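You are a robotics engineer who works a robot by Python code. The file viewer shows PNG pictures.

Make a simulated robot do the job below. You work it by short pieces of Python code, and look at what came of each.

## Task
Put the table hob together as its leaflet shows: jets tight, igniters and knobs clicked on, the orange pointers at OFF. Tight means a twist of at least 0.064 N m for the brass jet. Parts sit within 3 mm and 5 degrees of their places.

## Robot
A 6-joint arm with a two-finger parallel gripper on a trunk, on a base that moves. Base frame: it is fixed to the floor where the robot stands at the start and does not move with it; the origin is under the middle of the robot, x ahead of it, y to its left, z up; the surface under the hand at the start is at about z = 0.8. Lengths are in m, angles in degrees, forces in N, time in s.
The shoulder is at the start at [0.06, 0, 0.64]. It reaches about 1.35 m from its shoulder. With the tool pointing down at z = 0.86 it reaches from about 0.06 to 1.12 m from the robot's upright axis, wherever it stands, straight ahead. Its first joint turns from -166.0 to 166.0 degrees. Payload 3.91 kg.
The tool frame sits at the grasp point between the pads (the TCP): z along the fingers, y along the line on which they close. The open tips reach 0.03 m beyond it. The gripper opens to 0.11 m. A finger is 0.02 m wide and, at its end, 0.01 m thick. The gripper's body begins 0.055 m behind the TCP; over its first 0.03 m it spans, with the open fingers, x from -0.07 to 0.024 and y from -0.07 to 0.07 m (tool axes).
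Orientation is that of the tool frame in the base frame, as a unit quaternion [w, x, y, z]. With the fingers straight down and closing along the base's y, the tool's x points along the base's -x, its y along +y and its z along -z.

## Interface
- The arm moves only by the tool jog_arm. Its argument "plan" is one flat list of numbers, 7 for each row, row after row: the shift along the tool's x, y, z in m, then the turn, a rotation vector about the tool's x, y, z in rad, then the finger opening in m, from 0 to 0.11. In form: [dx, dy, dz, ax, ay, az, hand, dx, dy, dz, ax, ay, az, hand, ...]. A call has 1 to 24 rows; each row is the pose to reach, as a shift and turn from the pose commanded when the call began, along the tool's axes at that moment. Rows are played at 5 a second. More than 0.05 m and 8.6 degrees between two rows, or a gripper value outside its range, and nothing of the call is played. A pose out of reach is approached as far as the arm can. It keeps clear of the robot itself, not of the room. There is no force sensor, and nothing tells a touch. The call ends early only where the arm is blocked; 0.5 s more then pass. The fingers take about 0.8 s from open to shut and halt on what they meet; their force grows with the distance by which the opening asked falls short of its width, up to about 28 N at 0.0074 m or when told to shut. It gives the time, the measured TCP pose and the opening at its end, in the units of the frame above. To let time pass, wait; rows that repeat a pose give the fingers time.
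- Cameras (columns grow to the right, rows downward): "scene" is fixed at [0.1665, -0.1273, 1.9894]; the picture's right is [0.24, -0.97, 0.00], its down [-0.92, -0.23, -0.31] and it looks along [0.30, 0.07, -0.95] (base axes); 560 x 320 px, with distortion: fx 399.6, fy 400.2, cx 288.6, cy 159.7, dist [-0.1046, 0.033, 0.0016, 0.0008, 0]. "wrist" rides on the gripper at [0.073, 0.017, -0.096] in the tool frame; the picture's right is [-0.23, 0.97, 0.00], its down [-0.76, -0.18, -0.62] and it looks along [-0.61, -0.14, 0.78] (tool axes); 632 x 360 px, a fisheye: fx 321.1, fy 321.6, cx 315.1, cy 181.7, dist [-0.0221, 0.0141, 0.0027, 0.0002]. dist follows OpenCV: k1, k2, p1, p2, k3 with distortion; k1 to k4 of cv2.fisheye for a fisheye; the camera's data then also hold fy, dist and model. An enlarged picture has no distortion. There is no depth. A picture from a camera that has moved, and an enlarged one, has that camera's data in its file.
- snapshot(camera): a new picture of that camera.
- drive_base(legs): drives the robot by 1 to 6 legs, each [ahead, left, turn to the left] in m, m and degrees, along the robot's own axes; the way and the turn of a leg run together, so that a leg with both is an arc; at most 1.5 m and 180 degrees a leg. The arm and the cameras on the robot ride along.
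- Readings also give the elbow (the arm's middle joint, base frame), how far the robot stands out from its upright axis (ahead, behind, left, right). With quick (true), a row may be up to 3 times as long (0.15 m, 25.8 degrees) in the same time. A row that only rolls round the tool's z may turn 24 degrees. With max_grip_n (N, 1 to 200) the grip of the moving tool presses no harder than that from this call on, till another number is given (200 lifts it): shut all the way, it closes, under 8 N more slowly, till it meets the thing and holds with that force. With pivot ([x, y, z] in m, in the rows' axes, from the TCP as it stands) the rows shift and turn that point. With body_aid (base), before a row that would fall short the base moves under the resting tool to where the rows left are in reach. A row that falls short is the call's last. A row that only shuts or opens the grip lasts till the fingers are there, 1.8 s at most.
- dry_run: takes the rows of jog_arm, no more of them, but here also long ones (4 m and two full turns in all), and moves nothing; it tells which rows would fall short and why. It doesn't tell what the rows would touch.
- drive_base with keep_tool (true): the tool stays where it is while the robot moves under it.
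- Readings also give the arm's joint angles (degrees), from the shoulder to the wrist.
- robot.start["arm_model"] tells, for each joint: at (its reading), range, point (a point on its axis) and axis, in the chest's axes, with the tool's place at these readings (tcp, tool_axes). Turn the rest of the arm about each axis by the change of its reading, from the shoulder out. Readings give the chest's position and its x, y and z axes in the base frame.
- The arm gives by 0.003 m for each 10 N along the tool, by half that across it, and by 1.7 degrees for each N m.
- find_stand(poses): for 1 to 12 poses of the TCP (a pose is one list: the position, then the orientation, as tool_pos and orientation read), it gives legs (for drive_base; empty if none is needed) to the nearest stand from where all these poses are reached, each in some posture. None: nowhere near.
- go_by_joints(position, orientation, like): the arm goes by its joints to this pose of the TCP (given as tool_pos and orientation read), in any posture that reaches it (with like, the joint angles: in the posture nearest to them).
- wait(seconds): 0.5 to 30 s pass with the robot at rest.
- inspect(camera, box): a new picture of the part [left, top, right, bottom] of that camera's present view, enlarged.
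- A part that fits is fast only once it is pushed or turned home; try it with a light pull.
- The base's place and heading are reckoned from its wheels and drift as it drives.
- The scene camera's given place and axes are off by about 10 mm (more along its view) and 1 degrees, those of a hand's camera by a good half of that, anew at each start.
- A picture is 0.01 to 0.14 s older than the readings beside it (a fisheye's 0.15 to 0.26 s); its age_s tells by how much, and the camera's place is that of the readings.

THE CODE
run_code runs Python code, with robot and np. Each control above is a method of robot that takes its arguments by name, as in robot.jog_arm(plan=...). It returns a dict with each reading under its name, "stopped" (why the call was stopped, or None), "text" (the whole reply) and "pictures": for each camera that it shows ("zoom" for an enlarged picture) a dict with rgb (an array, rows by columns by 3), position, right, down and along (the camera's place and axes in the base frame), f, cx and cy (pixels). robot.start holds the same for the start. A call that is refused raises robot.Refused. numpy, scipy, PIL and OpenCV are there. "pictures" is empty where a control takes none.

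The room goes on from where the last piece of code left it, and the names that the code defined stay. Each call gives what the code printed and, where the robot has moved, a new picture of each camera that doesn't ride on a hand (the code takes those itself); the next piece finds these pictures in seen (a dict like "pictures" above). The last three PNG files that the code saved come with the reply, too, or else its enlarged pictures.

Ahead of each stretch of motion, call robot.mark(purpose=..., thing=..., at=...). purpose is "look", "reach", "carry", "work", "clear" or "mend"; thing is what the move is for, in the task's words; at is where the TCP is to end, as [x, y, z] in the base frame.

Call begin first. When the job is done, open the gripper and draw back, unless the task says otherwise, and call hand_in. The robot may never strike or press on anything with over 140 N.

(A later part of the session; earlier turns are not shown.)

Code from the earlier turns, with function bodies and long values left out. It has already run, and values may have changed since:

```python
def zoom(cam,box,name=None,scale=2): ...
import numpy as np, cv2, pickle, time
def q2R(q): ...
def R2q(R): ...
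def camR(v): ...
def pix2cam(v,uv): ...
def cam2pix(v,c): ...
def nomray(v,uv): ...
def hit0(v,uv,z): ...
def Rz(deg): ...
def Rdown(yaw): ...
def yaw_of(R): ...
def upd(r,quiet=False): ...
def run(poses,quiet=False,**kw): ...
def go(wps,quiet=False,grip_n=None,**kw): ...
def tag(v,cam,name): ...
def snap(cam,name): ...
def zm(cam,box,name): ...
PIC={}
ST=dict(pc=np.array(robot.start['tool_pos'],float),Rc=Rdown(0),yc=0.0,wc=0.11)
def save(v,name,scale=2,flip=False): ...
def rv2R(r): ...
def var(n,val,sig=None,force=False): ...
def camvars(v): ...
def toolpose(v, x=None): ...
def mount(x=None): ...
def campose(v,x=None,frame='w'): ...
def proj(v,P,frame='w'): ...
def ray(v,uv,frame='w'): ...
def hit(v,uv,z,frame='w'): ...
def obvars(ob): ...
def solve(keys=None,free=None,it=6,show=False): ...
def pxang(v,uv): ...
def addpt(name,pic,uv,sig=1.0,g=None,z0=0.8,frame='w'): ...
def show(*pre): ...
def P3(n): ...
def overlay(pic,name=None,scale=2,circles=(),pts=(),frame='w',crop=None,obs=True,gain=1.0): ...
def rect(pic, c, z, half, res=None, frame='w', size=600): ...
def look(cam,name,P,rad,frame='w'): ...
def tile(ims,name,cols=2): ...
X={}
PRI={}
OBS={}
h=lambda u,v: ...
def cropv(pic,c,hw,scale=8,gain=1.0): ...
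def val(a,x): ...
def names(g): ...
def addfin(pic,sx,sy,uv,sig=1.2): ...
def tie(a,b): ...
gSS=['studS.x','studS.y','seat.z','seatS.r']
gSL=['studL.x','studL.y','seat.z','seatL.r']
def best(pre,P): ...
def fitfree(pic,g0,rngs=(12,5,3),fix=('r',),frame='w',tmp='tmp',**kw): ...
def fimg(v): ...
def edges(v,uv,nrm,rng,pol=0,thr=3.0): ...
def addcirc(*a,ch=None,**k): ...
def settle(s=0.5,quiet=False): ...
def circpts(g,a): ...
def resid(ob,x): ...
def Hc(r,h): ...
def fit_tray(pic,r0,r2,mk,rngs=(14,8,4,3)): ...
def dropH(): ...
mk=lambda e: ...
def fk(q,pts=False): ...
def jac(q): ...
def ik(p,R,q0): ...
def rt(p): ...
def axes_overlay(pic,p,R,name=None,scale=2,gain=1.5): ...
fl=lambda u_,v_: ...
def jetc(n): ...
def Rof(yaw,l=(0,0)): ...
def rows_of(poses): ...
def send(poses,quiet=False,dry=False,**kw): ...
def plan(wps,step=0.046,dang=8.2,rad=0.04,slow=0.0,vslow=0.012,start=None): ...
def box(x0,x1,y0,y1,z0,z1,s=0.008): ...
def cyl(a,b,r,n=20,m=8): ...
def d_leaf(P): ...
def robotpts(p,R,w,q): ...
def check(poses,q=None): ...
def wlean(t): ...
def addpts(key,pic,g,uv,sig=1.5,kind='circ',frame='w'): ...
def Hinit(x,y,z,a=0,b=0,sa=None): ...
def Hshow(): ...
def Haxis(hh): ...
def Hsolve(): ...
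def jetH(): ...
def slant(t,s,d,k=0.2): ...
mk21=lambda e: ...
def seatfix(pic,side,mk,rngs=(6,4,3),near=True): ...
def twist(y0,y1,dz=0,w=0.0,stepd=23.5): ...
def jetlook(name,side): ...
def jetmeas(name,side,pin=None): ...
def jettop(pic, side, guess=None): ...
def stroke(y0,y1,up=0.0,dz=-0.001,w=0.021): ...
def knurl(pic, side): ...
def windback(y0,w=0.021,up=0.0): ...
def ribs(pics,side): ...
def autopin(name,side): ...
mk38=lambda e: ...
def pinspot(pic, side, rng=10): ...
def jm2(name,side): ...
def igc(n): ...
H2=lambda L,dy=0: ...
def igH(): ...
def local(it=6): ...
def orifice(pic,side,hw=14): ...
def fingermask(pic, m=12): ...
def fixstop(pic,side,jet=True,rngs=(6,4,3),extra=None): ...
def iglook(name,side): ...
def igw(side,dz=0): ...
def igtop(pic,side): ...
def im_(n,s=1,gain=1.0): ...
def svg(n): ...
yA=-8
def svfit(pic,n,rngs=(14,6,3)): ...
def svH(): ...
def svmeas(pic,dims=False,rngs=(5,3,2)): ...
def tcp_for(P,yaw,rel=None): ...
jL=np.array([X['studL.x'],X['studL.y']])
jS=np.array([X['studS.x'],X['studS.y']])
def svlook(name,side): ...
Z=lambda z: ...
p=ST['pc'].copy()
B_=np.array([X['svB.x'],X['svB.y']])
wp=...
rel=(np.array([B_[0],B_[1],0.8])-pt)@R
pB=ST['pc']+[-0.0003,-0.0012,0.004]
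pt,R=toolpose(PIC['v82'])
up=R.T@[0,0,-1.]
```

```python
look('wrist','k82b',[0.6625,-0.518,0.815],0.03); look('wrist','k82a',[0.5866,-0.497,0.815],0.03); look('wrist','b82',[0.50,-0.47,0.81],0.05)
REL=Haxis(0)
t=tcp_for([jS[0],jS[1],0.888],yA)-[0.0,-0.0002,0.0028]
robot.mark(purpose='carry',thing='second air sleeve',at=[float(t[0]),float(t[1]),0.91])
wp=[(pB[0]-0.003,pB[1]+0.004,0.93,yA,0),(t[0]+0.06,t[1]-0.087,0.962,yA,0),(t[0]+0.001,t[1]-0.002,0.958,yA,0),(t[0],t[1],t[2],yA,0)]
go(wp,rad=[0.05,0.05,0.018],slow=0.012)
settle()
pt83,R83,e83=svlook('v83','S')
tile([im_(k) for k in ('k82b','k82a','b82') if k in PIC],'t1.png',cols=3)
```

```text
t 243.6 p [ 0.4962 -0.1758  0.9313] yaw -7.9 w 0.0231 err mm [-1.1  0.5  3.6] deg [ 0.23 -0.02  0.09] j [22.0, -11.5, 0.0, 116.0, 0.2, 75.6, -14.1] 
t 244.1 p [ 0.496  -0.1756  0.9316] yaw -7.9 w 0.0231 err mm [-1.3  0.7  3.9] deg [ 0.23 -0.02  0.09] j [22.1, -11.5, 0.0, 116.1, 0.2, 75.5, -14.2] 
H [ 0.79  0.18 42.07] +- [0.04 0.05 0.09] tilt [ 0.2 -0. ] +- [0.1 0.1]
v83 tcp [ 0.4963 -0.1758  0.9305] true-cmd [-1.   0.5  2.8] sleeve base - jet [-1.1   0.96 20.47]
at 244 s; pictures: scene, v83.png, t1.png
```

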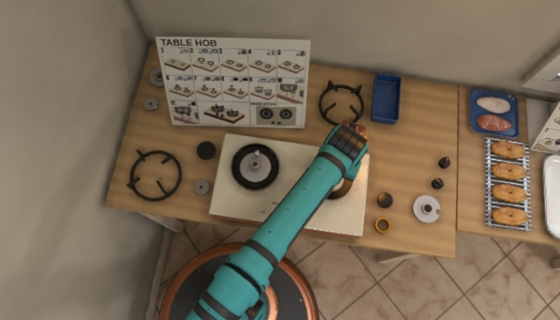

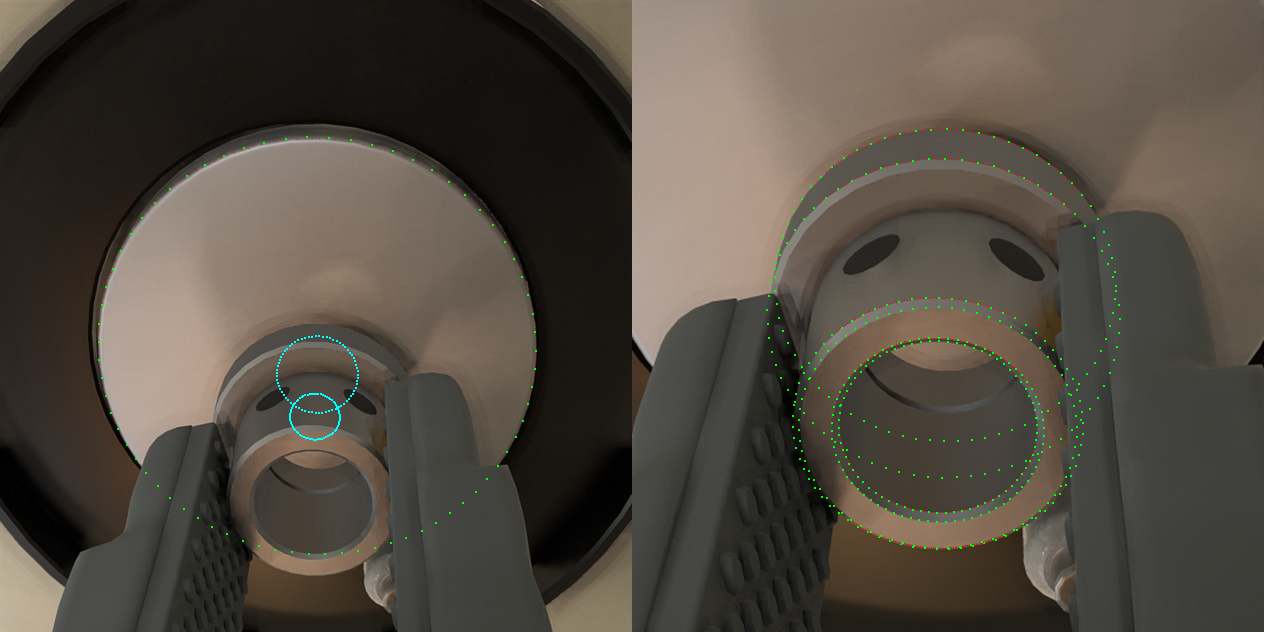

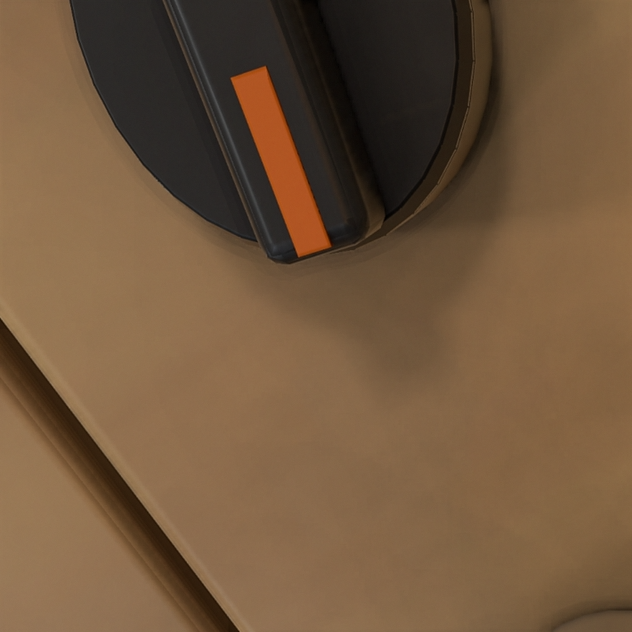

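```python
p=ST['pc']+[0.0009,-0.001,-0.0028]
send([(p,yA,0)]); settle()
pt84,R84,e84=svlook('v84','S')
if np.linalg.norm(e84[:2])<0.0008:
    Z=lambda z:np.r_[p[:2]-[0.0003,0],z]; z0=p[2]; d=e84[2]+0.0012
    send([(Z(z0-0.004),yA,0),(Z(z0-0.010),yA,0),(Z(z0-0.015),yA,0),(Z(z0-d),yA,0)]); settle()
    pt85,R85,e85=svlook('v85','S')
```

```text
t 244.8 p [ 0.4981 -0.177   0.9284] yaw -7.9 w 0.0231 err mm [-0.1  0.3  3.5] deg [ 0.23 -0.02  0.09] j [22.2, -11.3, 0.0, 116.2, 0.2, 75.1, -14.3] 
t 245.3 p [ 0.498  -0.177   0.9283] yaw -7.9 w 0.0231 err mm [-0.2  0.3  3.4] deg [ 0.23 -0.02  0.09] j [22.2, -11.3, 0.0, 116.2, 0.2, 75.1, -14.3] 
H [ 0.81  0.18 42.01] +- [0.04 0.05 0.09] tilt [ 0.2 -0. ] +- [0.1 0.1]
v84 tcp [ 0.4976 -0.1772  0.9273] true-cmd [-0.7  0.1  2.3] sleeve base - jet [ 0.08 -0.41 17.26]
t 246.5 p [ 0.4969 -0.178   0.9105] yaw -7.9 w 0.0231 err mm [-1.  -0.7  4. ] deg [ 0.23 -0.02  0.09] j [22.1, -11.0, 0.0, 117.8, 0.2, 73.3, -14.2] 
t 247.0 p [ 0.4969 -0.178   0.9105] yaw -7.9 w 0.0231 err mm [-1.  -0.7  4. ] deg [ 0.22 -0.13  0.09] j [22.1, -11.0, 0.0, 117.8, 0.2, 73.2, -14.2] 
H [ 0.75  0.24 42.29] +- [0.04 0.05 0.09] tilt [0.  0.1] +- [0.1 0.1]
v85 tcp [ 0.4971 -0.1768  0.9105] true-cmd [-0.9  0.5  4. ] sleeve base - jet [-0.33 -0.03  0.23]
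at 247 s; pictures: scene, v84.png, v85.png
```

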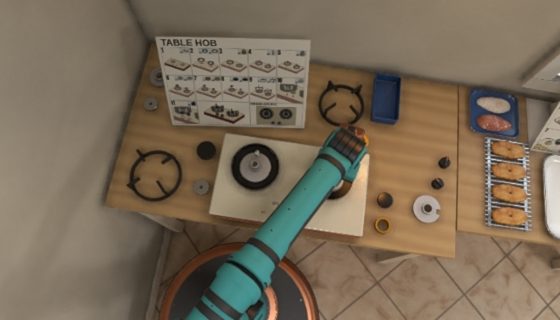

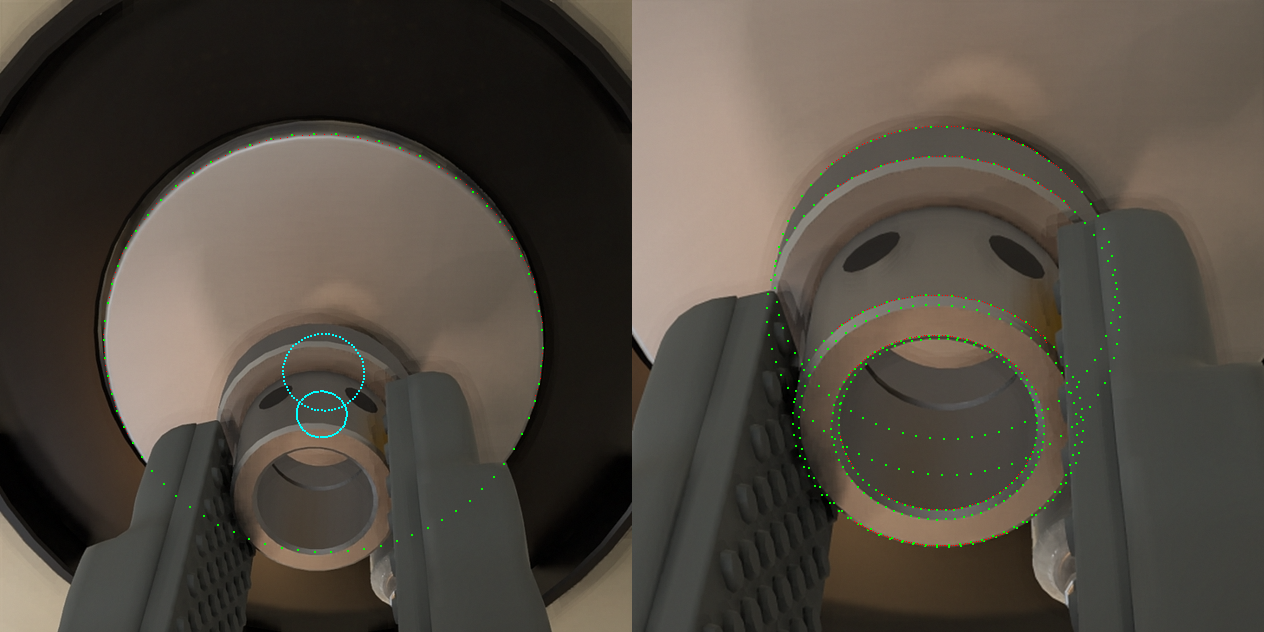

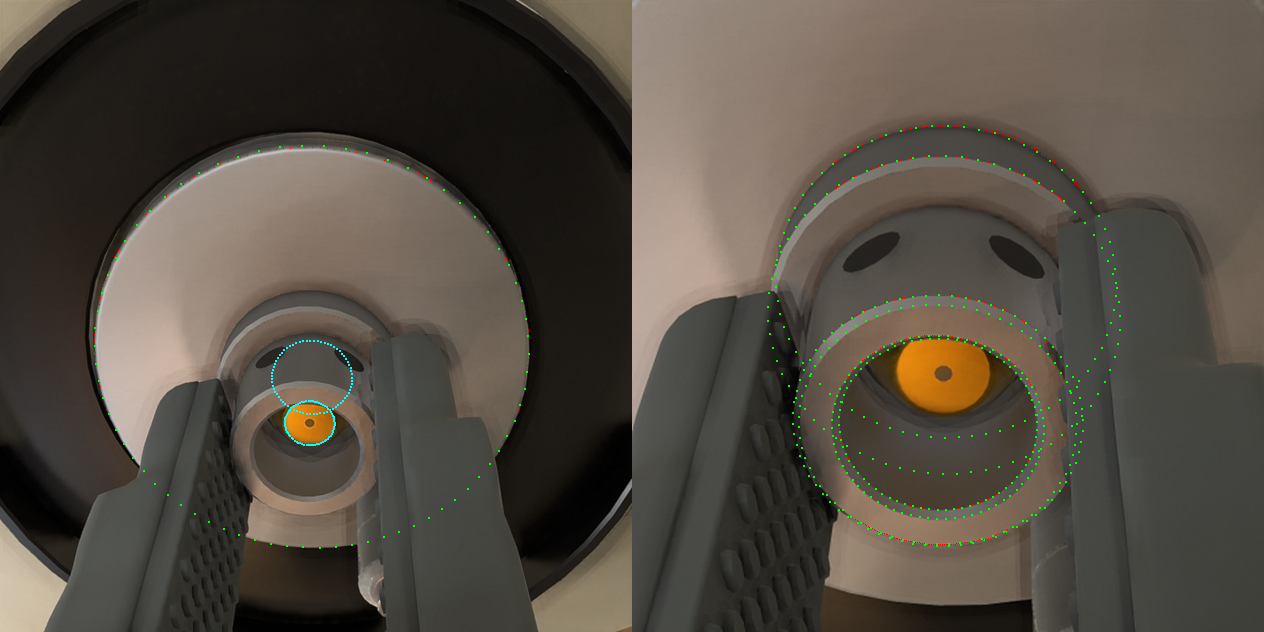

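```python
zm('scene',[406,188,446,228],'sbS1'); zm('scene',[140,58,180,98],'sbL1')
look('wrist','sp85a',[0.362,-0.11,0.872],0.025); look('wrist','sp85b',[0.355,-0.03,0.872],0.03); look('wrist','svL85',[jL[0]+0.01,jL[1],0.88],0.04)
tile([im_('sbS1',2),im_('sbL1',2)],'t1.png',cols=1)
tile([im_(k) for k in ('sp85a','sp85b','svL85') if k in PIC],'t2.png',cols=3)
def views(P,rad=0.03,minpx=60,excl=()):
    out=[]
    for k,v in PIC.items():
        if v['cam']!='wrist' or k in excl: continue
        o,R=campose(v)
        if (np.array(P)-o)@R[:,2]<0.02: continue
        u=proj(v,[P,np.array(P)+rad*R[:,0]]); H_,W_=v['rgb'].shape[:2]; s=np.linalg.norm(u[1]-u[0])
        if 0<u[0,0]<W_ and 0<u[0,1]<H_ and s>minpx: out.append((k,int(s),u[0].round().tolist()))
    return out
print(views([0.50,-0.47,0.81],minpx=25)); print(views([0.705,0.443,0.81],minpx=20))
```

```text
[('w0a', 45, [4.0, 373.0]), ('w0f', 60, [37.0, 64.0]), ('full20', 25, [294.0, 301.0]), ('full22', 25, [294.0, 305.0]), ('full24', 25, [294.0, 306.0]), ('full28', 25, [295.0, 302.0]), ('full30', 25, [295.0, 308.0]), ('full103', 41, [397.0, 198.0]), ('full106', 44, [404.0, 227.0])]
[('w0e', 22, [382.0, 413.0]), ('full33', 29, [324.0, 319.0]), ('w18c', 118, [262.0, 369.0]), ('full35', 30, [331.0, 351.0]), ('full38', 30, [329.0, 351.0]), ('full72', 36, [336.0, 296.0]), ('full75', 36, [339.0, 310.0])]
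at 247 s; pictures: t1.png, t2.png
```

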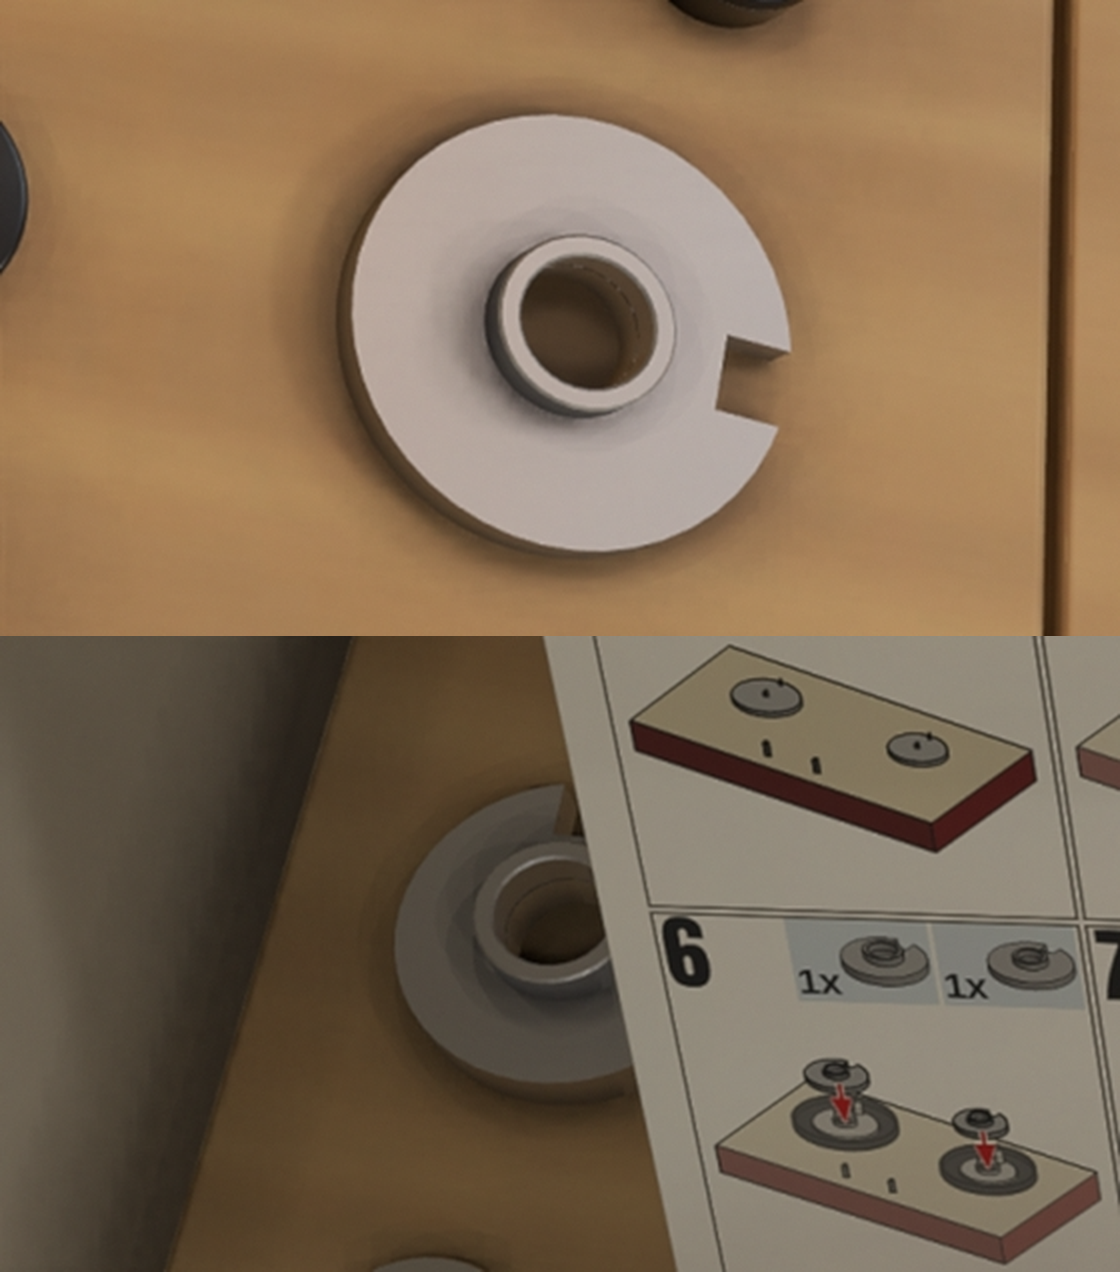

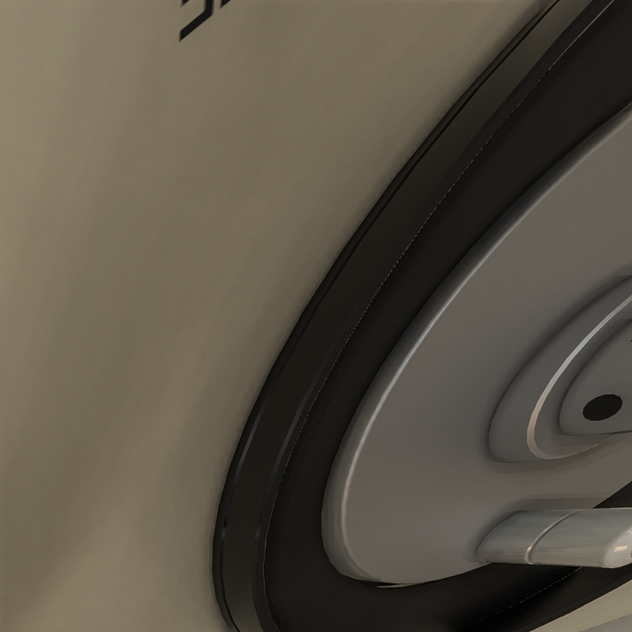

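```python
tile([cropv('full106',(404,227),80,4),cropv('full103',(397,198),80,4),im_('w18c'),cropv('full75',(339,310),50,6)],'t1.png')
print(hit(PIC['sbS1'],H2([(587,325),(571,333),(728,335),(716,409),(790,351),(778,428)]),0.81))
```

```text
[[ 0.49626663 -0.48672188  0.81      ]
 [ 0.49394546 -0.48397139  0.81      ]
 [ 0.50128201 -0.51327578  0.81      ]
 [ 0.48652554 -0.51306175  0.81      ]
 [ 0.50125775 -0.52526239  0.81      ]
 [ 0.4859378  -0.52508469  0.81      ]]
at 247 s; pictures: t1.png
```

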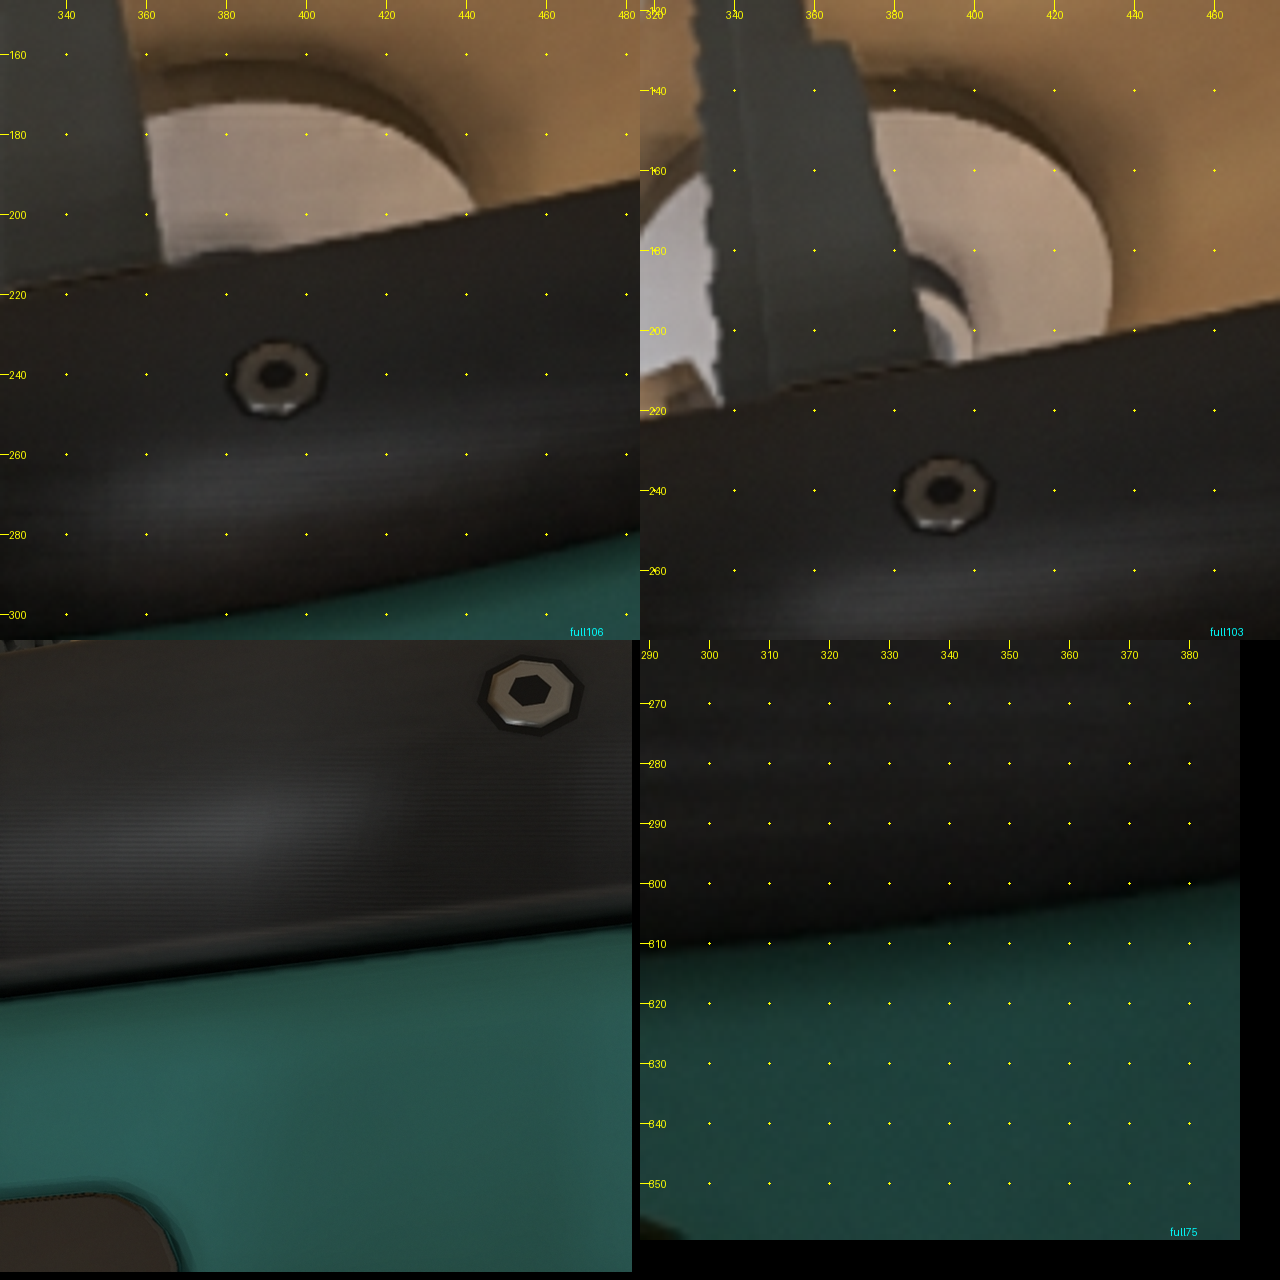

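```python
for n,v_ in (('b1.x',0.4939),('b1.y',-0.484),('b1.R',0.042),('b.zd',0.808),('b1.ro',0.017),('b1.ri',0.013),('b.zh',0.818)): var(n,v_,force=True)
c2=hit(PIC['sbL1'],H2([(550,912)],636),0.818)[0]; print(c2)
for n,v_ in (('b2.x',c2[0]),('b2.y',c2[1]),('b2.R',0.036),('b2.ro',0.017),('b2.ri',0.013)): var(n,v_,force=True)
def bg(n): return [[n+'.x',n+'.y','b.zd',n+'.R'],[n+'.x',n+'.y',0.8,n+'.R'],[n+'.x',n+'.y','b.zh',n+'.ro'],[n+'.x',n+'.y','b.zh',n+'.ri']]
mkL=lambda e:e[:,0]<(545+(e[:,1]*2)*0.21)/2-4
mkN=lambda e:~((e[:,0]>350)&(e[:,1]>160)&(e[:,1]<222))
for rng in (7,4,3,2):
    ks=[]
    for n,pic,mk in (('b1','sbS1',mkN),('b2','sbL1',mkL)):
        g=bg(n)
        ks+=[addcirc(n+'d',pic,g[0],rng,pol=-1,mask=mk,ch=(-1,0,1)),addcirc(n+'b',pic,g[1],min(rng,3),arc=('near',50),mask=mk,sig=1.0),addcirc(n+'o',pic,g[2],min(rng,4),pol=-1,mask=mk),addcirc(n+'i',pic,g[3],rng,pol=1,mask=mk)]
    solve(keys=ks,free=lambda n:n[:2] in('b1','b2','b.'))
show('b1.','b2.','b.')
tile([overlay('sbS1'),overlay('sbL1',gain=1.5)],'t1.png',cols=1)
```

```text
[0.70697227 0.44352866 0.818     ]
b1. x=0.4944(0.1) y=-0.4839(0.1) R=0.0421(0.1) ro=0.0163(0.1) ri=0.0130(0.1)
b2. x=0.7069(0.2) y=0.4425(0.2) R=0.0359(0.1) ro=0.0168(0.1) ri=0.0126(0.1)
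b. zd=0.8104(0.4) zh=0.8186(0.3)
at 247 s; pictures: t1.png
```

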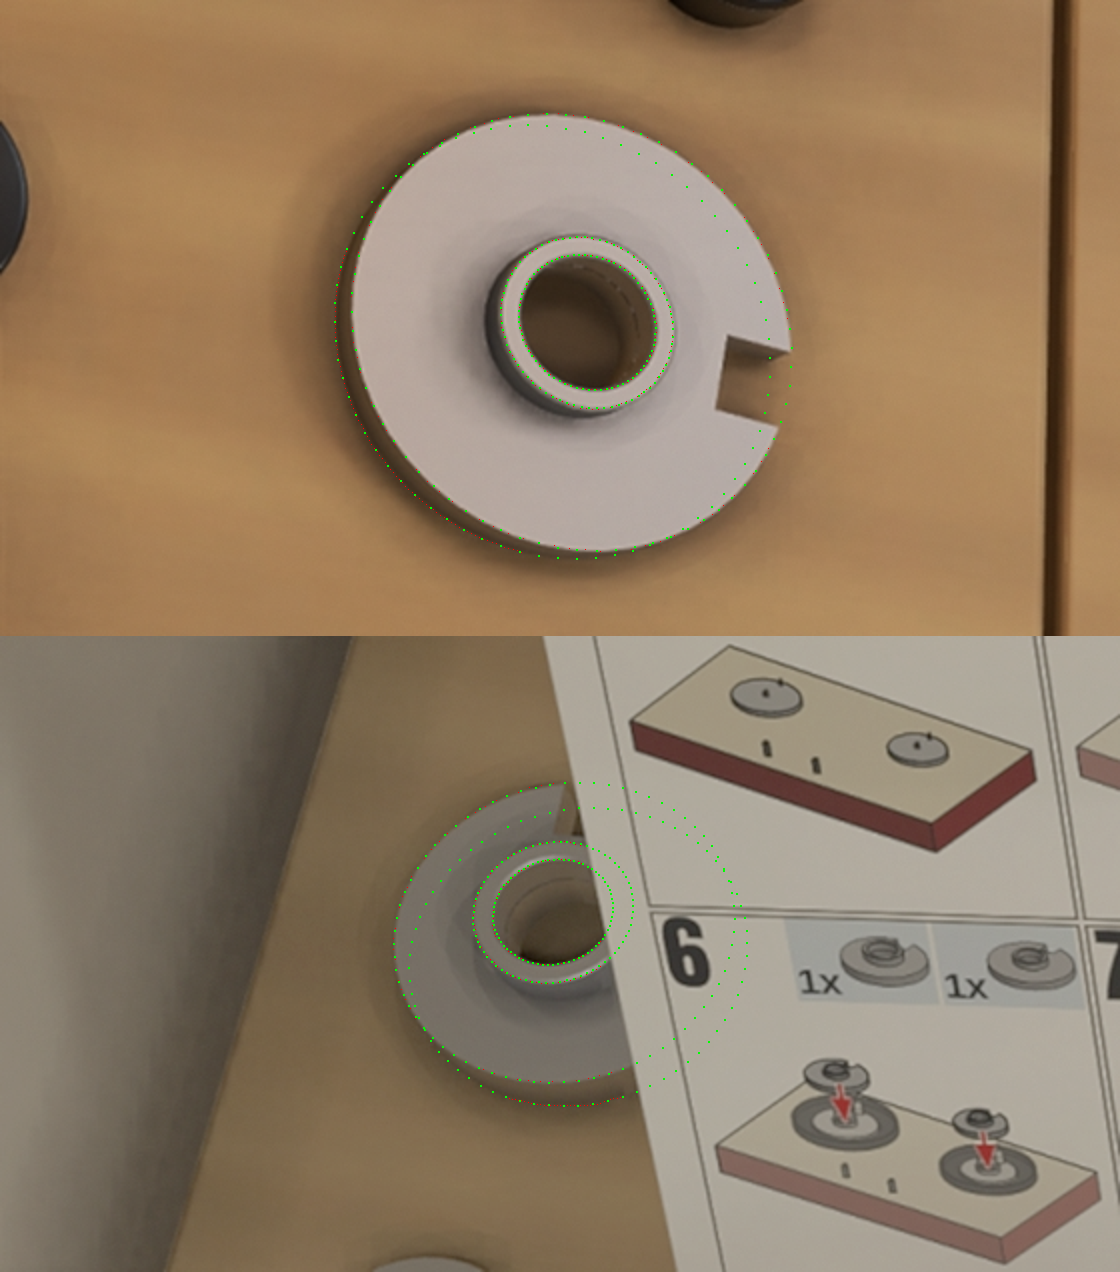

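```python
p=ST['pc'].copy(); b1=np.array([X['b1.x'],X['b1.y']]); yB=-85
robot.mark(purpose='clear',thing='second air sleeve',at=[float(p[0]),float(p[1]),0.95])
send([(p,yA,0.036)])
robot.mark(purpose='reach',thing='large burner base',at=[float(b1[0]),float(b1[1]),0.843])
wp=[(p[0],p[1],0.96,yA,0.038),(b1[0],b1[1]+0.02,0.945,yB+8,0.05),(b1[0]+0.0005,b1[1]-0.001,0.872,yB,0.05),(b1[0]+0.0005,b1[1]-0.0012,0.8405,yB,0.05)]
P=plan(wp,rad=[0.022,0.06,0.01],slow=0.02); print([(q[0].round(3).tolist(),round(q[1])) for q in P])
run(P)
settle()
look('wrist','b86',[b1[0],b1[1],0.81],0.052)
overlay('b86','t1.png',scale=2,circles=bg('b1'))
```

```text
t 247.5 p [ 0.4948 -0.1771  0.9098] yaw -7.9 w 0.0359 err mm [-3.1  0.2  3.3] deg [ 0.23 -0.02  0.09] j [22.1, -11.0, 0.0, 117.9, 0.2, 73.2, -14.2] 
[([0.498, -0.177, 0.926], -8), ([0.498, -0.192, 0.959], -12), ([0.497, -0.226, 0.957], -20), ([0.497, -0.259, 0.956], -28), ([0.497, -0.293, 0.954], -36), ([0.496, -0.326, 0.952], -44), ([0.496, -0.359, 0.95], -52), ([0.495, -0.393, 0.949], -60), ([0.495, -0.426, 0.945], -68), ([0.495, -0.458, 0.933], -76), ([0.495, -0.478, 0.895], -82), ([0.495, -0.485, 0.864], -85), ([0.495, -0.485, 0.852], -85), ([0.495, -0.485, 0.84], -85)]
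t 250.8 p [ 0.4946 -0.4837  0.8425] yaw -84.9 w 0.0495 err mm [-0.3  1.4  2. ] deg [-0.17  0.15  0.11] j [48.1, 7.7, 0.0, 105.3, -0.1, 66.8, 36.8] 
t 251.3 p [ 0.4947 -0.4838  0.8424] yaw -84.9 w 0.0495 err mm [-0.2  1.3  1.9] deg [-0.16 -0.01  0.11] j [48.1, 7.7, 0.0, 105.3, -0.1, 66.7, 36.8]
at 251 s; pictures: scene, t1.png
```

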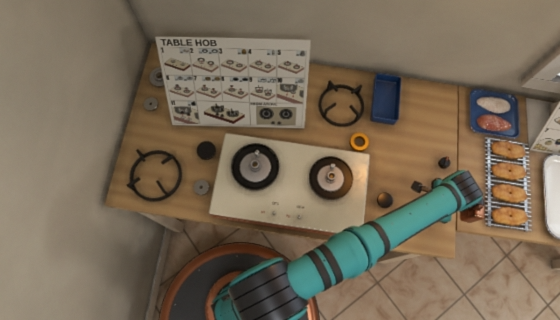

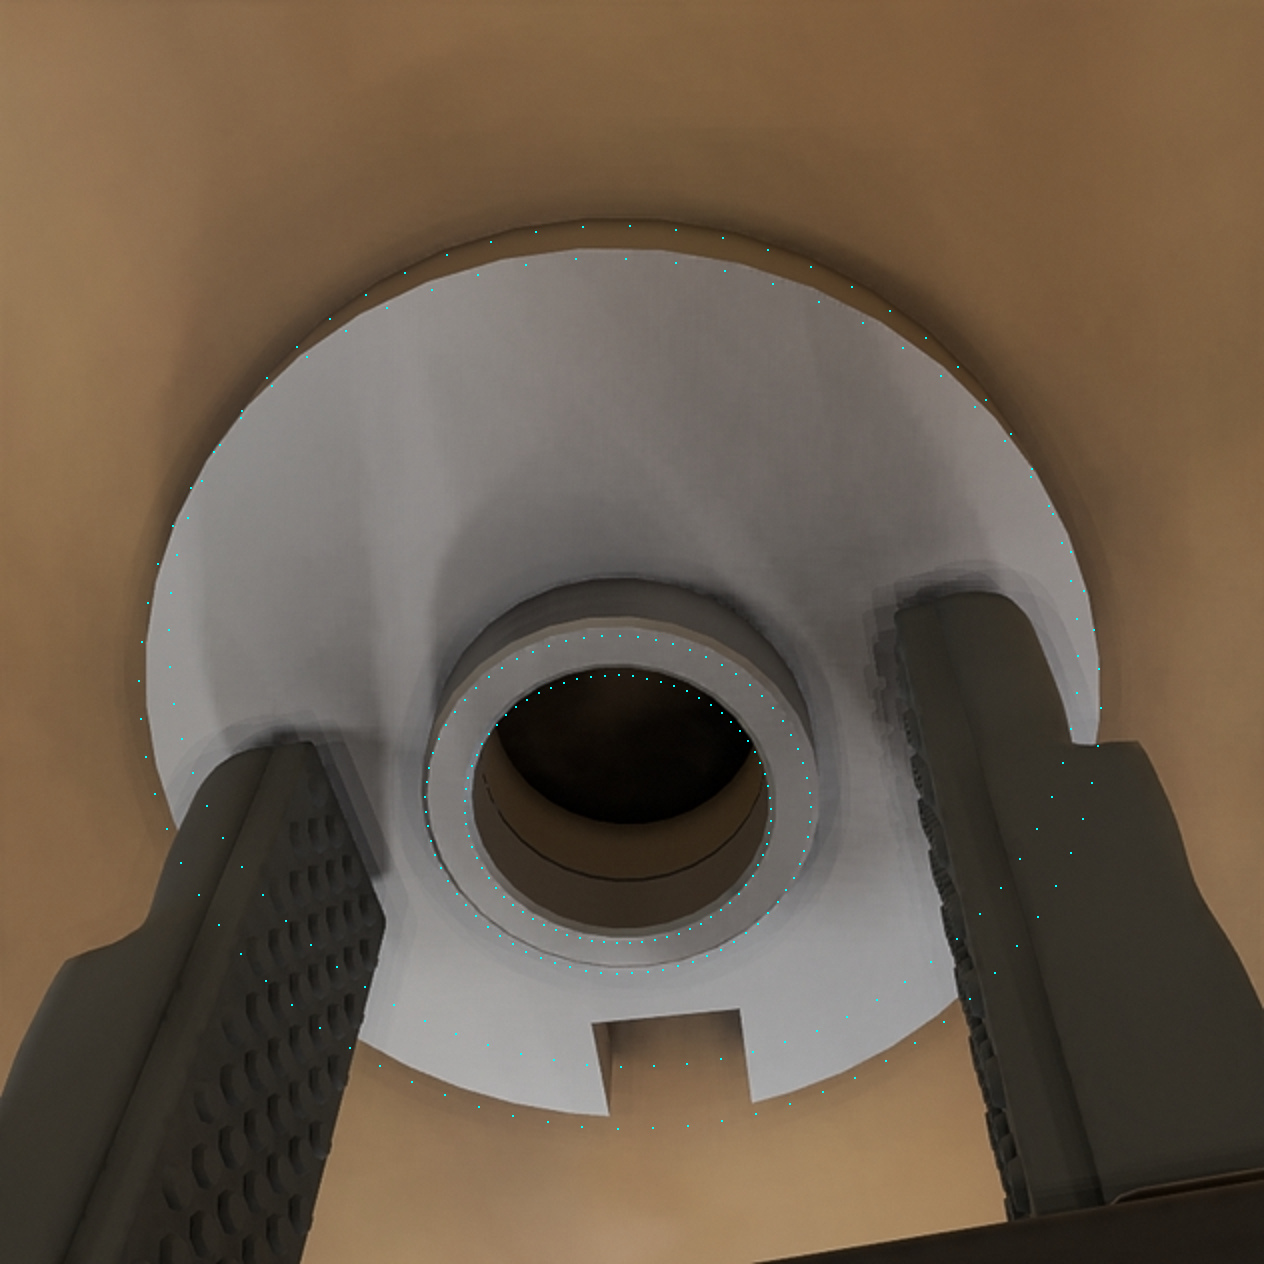

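```python
pt,R=toolpose(PIC['b86']); rel=(np.r_[b1,0.8]-pt)@R; print(pt,rel)
for n,v_,s_ in (('bb.R',0.042,0.0002),('bb.hd',-0.010,0.001),('bb.hh',-0.018,0.001),('bb.ri',0.0127,0.0005),('bb.ro',0.0165,0.0005),('bb.rh',0.017,0.0005)): var(n,v_,s_,force=True)
def bH(Rn='bb.R'): return [Hc(Rn,'bb.hd'),Hc(Rn,0.0),Hc('bb.ri','bb.hh'),Hc('bb.ro','bb.hh'),Hc('bb.rh','bb.hd')]
def tmask(pic,m=6):
    v=PIC[pic]; w=v['w']; M=np.zeros(v['rgb'].shape[:2],np.uint8)
    for s in (1,-1):
        for B in (box(-0.0105,0.0105,s*(w/2-0.0005),s*(w/2+0.011),0.008,0.031,0.01),box(-0.012,0.012,s*(w/2-0.0005),s*(w/2+0.019),-0.055,0.010,0.01)):
            cv2.fillConvexPoly(M,cv2.convexHull(np.clip(proj(v,B,'t'),-5000,5000).astype(np.float32)).astype(np.int32),1)
    u=proj(v,box(-0.024,0.024,-0.057,0.057,-0.06,-0.054,0.01),'t'); cv2.fillConvexPoly(M,cv2.convexHull(np.clip(u,-5000,5000).astype(np.float32)).astype(np.int32),1)
    M=cv2.dilate(M,np.ones((m,m),np.uint8)); H_,W_=M.shape
    return lambda e:M[np.clip(e[:,1].astype(int),0,H_-1),np.clip(e[:,0].astype(int),0,W_-1)]==0
def bmeas(pic,dims=False,rngs=(6,3,2),Rn='bb.R',bottom=True,dpol=-1):
    g=bH(Rn); mk=tmask(pic)
    for rng in rngs:
        addcirc('H1',pic,g[0],rng,pol=dpol,frame='t',mask=mk,n=160,neff=14)
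        if bottom: addcirc('H2',pic,g[1],rng,arc=('near',35),frame='t',mask=mk,sig=1.0)
        addcirc('H3',pic,g[2],rng,pol=1,frame='t',mask=mk)
        addcirc('H5',pic,g[4],rng,pol=1,arc=('near',50),frame='t',mask=mk,sig=1.5)
        solve(keys=[k for k in OBS if k.startswith('H')],free=lambda n:n.startswith('H.') or (dims and n.startswith('bb.')),it=8)
    Hshow()
dropH(); up=R.T@[0,0,-1.]; Hinit(rel[0]+0.001,rel[1],rel[2],-up[1],up[0],sa=0.2); PRI['H.z']=(rel[2],0.001)
bmeas('b86',dims=True,rngs=(7,4,3,2)); show('bb.')
overlay('b86','t1.png',scale=2)
```

```text
[ 0.49462407 -0.48388646  0.84201376] [ 0.00015318 -0.00022339  0.04201332]
H [6.400e-01 4.000e-02 4.251e+01] +- [0.27 0.1  0.61] tilt [0.  0.2] +- [0.1 0.1]
bb. R=0.0419(0.2) hd=-0.0096(0.3) hh=-0.0180(0.4) ri=0.0126(0.1) ro=0.0165(0.0) rh=0.0168(0.1)
at 251 s; pictures: t1.png
```

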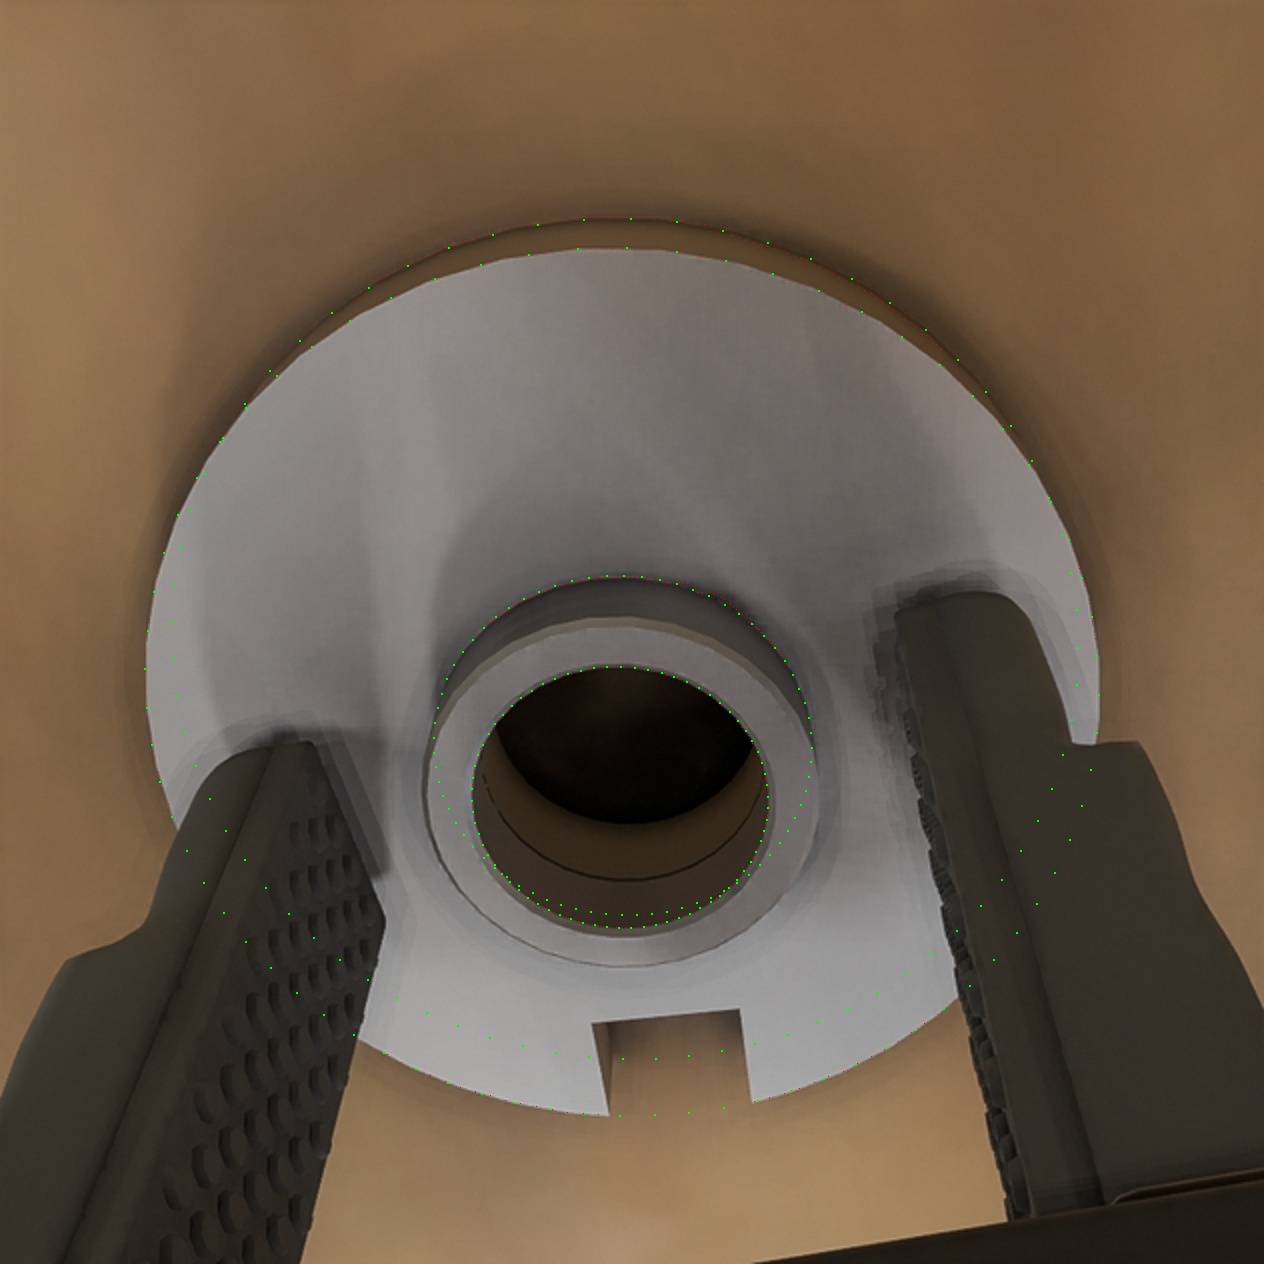

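```python
pb=ST['pc']+[0,0.0003,-0.0012]
send([(pb,yB,0.044),(pb,yB,0)],max_grip_n=20); settle()
look('wrist','b87',[0,0,0.033],0.052,frame='t')
pt,R=toolpose(PIC['b87']); print(pt)
for k in [k for k in OBS if k.startswith('H')]: OBS.pop(k)
PRI.pop('H.z',None); X['H.z']=0.0415
bmeas('b87',rngs=(8,4,3,2))
overlay('b87','t1.png',scale=2)
```

```text
t 253.1 p [ 0.4933 -0.4841  0.8411] yaw -84.9 w 0.0332 err mm [-1.6  0.7  1.8] deg [0.07 0.25 0.11] j [48.1, 7.7, 0.0, 105.4, -0.1, 66.9, 36.8] 
t 253.6 p [ 0.4933 -0.4841  0.8411] yaw -84.9 w 0.0332 err mm [-1.6  0.7  1.8] deg [0.07 0.25 0.11] j [48.1, 7.7, 0.0, 105.4, -0.1, 66.9, 36.8] 
[ 0.49406308 -0.48377349  0.84125578]
H [-0.07  0.05 41.18] +- [0.05 0.04 0.11] tilt [-0.   0.1] +- [0.1 0.1]
at 254 s; pictures: scene, t1.png
```

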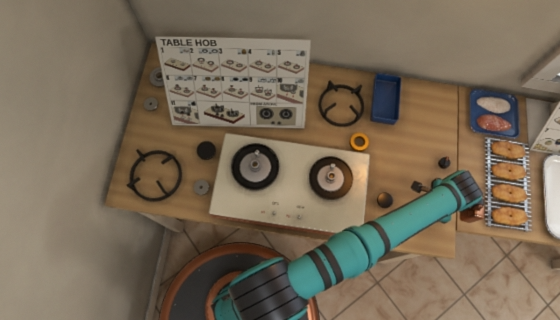

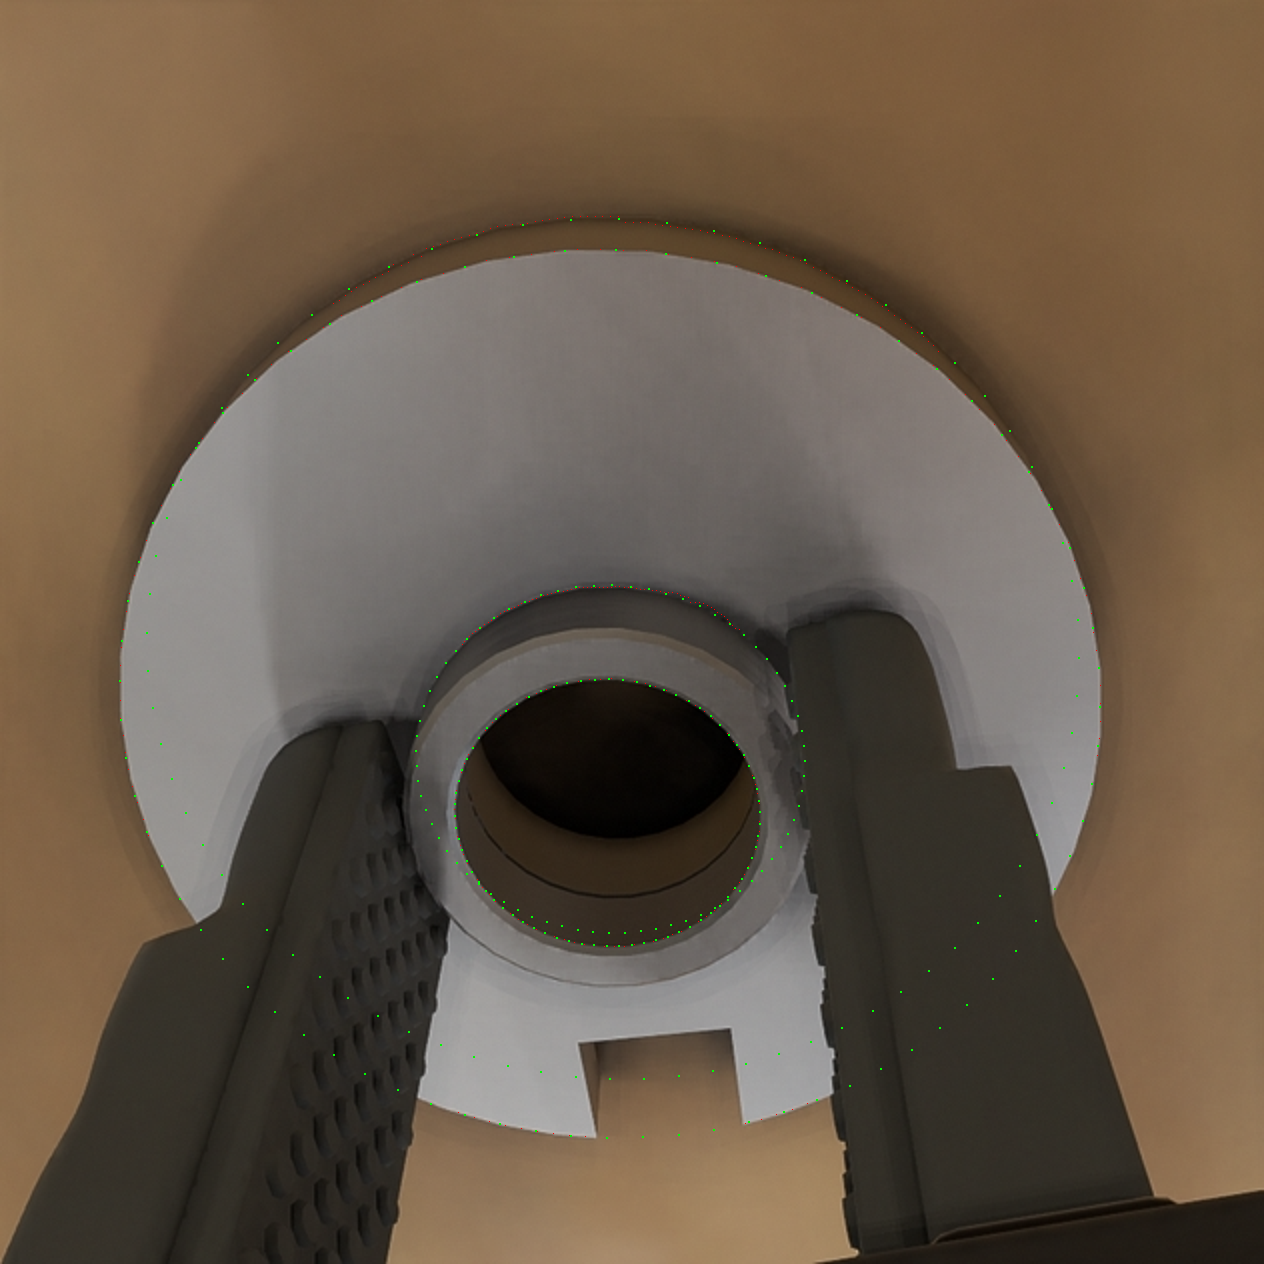

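```python
def notchdir(pic,uv,hn='bb.hd'):
    P=hit(PIC[pic],uv,X['H.z']+X[hn],'t')[:,:2]; c=Haxis(X[hn])[:2]; Q=P-c
    mi=(Q[0]+Q[1])/2; mo=(Q[2]+Q[3])/2; m=(mi+mo)/2
    print('notch inner r %.1f w %.1f %.1f'%(np.linalg.norm(mi)*1e3,np.linalg.norm(Q[0]-Q[1])*1e3,np.linalg.norm(Q[2]-Q[3])*1e3),'ang',np.degrees(np.arctan2(mi[1],-mi[0])).round(2),np.degrees(np.arctan2(mo[1],-mo[0])).round(2))
    return np.degrees(np.arctan2(m[1],-m[0]))   # world direction minus yaw
nd=notchdir('b87',H2([(578,1043),(731,1029),(597,1138),(743,1125)]))
aL=np.degrees(np.arctan2(X['pinL.y']-jL[1],X['pinL.x']-jL[0])); aS=np.degrees(np.arctan2(X['pinS.y']-jS[1],X['pinS.x']-jS[0])); print(nd,aL,aS)
def svscene(side,name):
    j=jL if side=='L' else jS; g=gSL if side=='L' else gSS
    look('scene',name,[j[0],j[1],0.875],0.05)
    for n,v_ in (('q.x',j[0]),('q.y',j[1]),('q.sx',j[0]),('q.sy',j[1])): var(n,v_,force=True)
    for rng in (6,3,2):
        ks=[addcirc('tmpa',name,['q.x','q.y',g[2],g[3]],rng,pol=-1,n=140),addcirc('tmpb',name,['q.sx','q.sy',0.868+0.0255,0.0085],rng,pol=1)]
        solve(keys=ks,free=lambda n:n.startswith('q.'))
    d=np.array([X['q.sx']-X['q.x'],X['q.sy']-X['q.y']]); print(side,'seat off',((np.array([X['q.x'],X['q.y']])-j)*1e3).round(2),'sleeve - seat',(d*1e3).round(2)); return d
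dL=svscene('L','sSL'); a=overlay('sSL'); dS=svscene('S','sSS'); b=overlay('sSS'); tile([a,b],'t1.png',cols=1)
for k in ('seat2L@i74a','seat2L@i75a','seat2L@v80a','seatL@i74a'):
    o=OBS[k]; print(k,np.median(resid(o,X))*o['sig']*0.15*1e3)
```

```text
notch inner r 29.1 w 15.0 14.9 ang -6.14 -6.17
-6.158009656096505 5.809846711130667 5.976033086915508
L seat off [0.06 0.14] sleeve - seat [0.71 0.27]
S seat off [0.48 0.13] sleeve - seat [ 0.03 -0.32]
seat2L@i74a 0.0015254835253084955
seat2L@i75a -0.007525763942987869
seat2L@v80a 0.03272929233733572
seatL@i74a -0.0036194760245944653
at 254 s; pictures: t1.png
```

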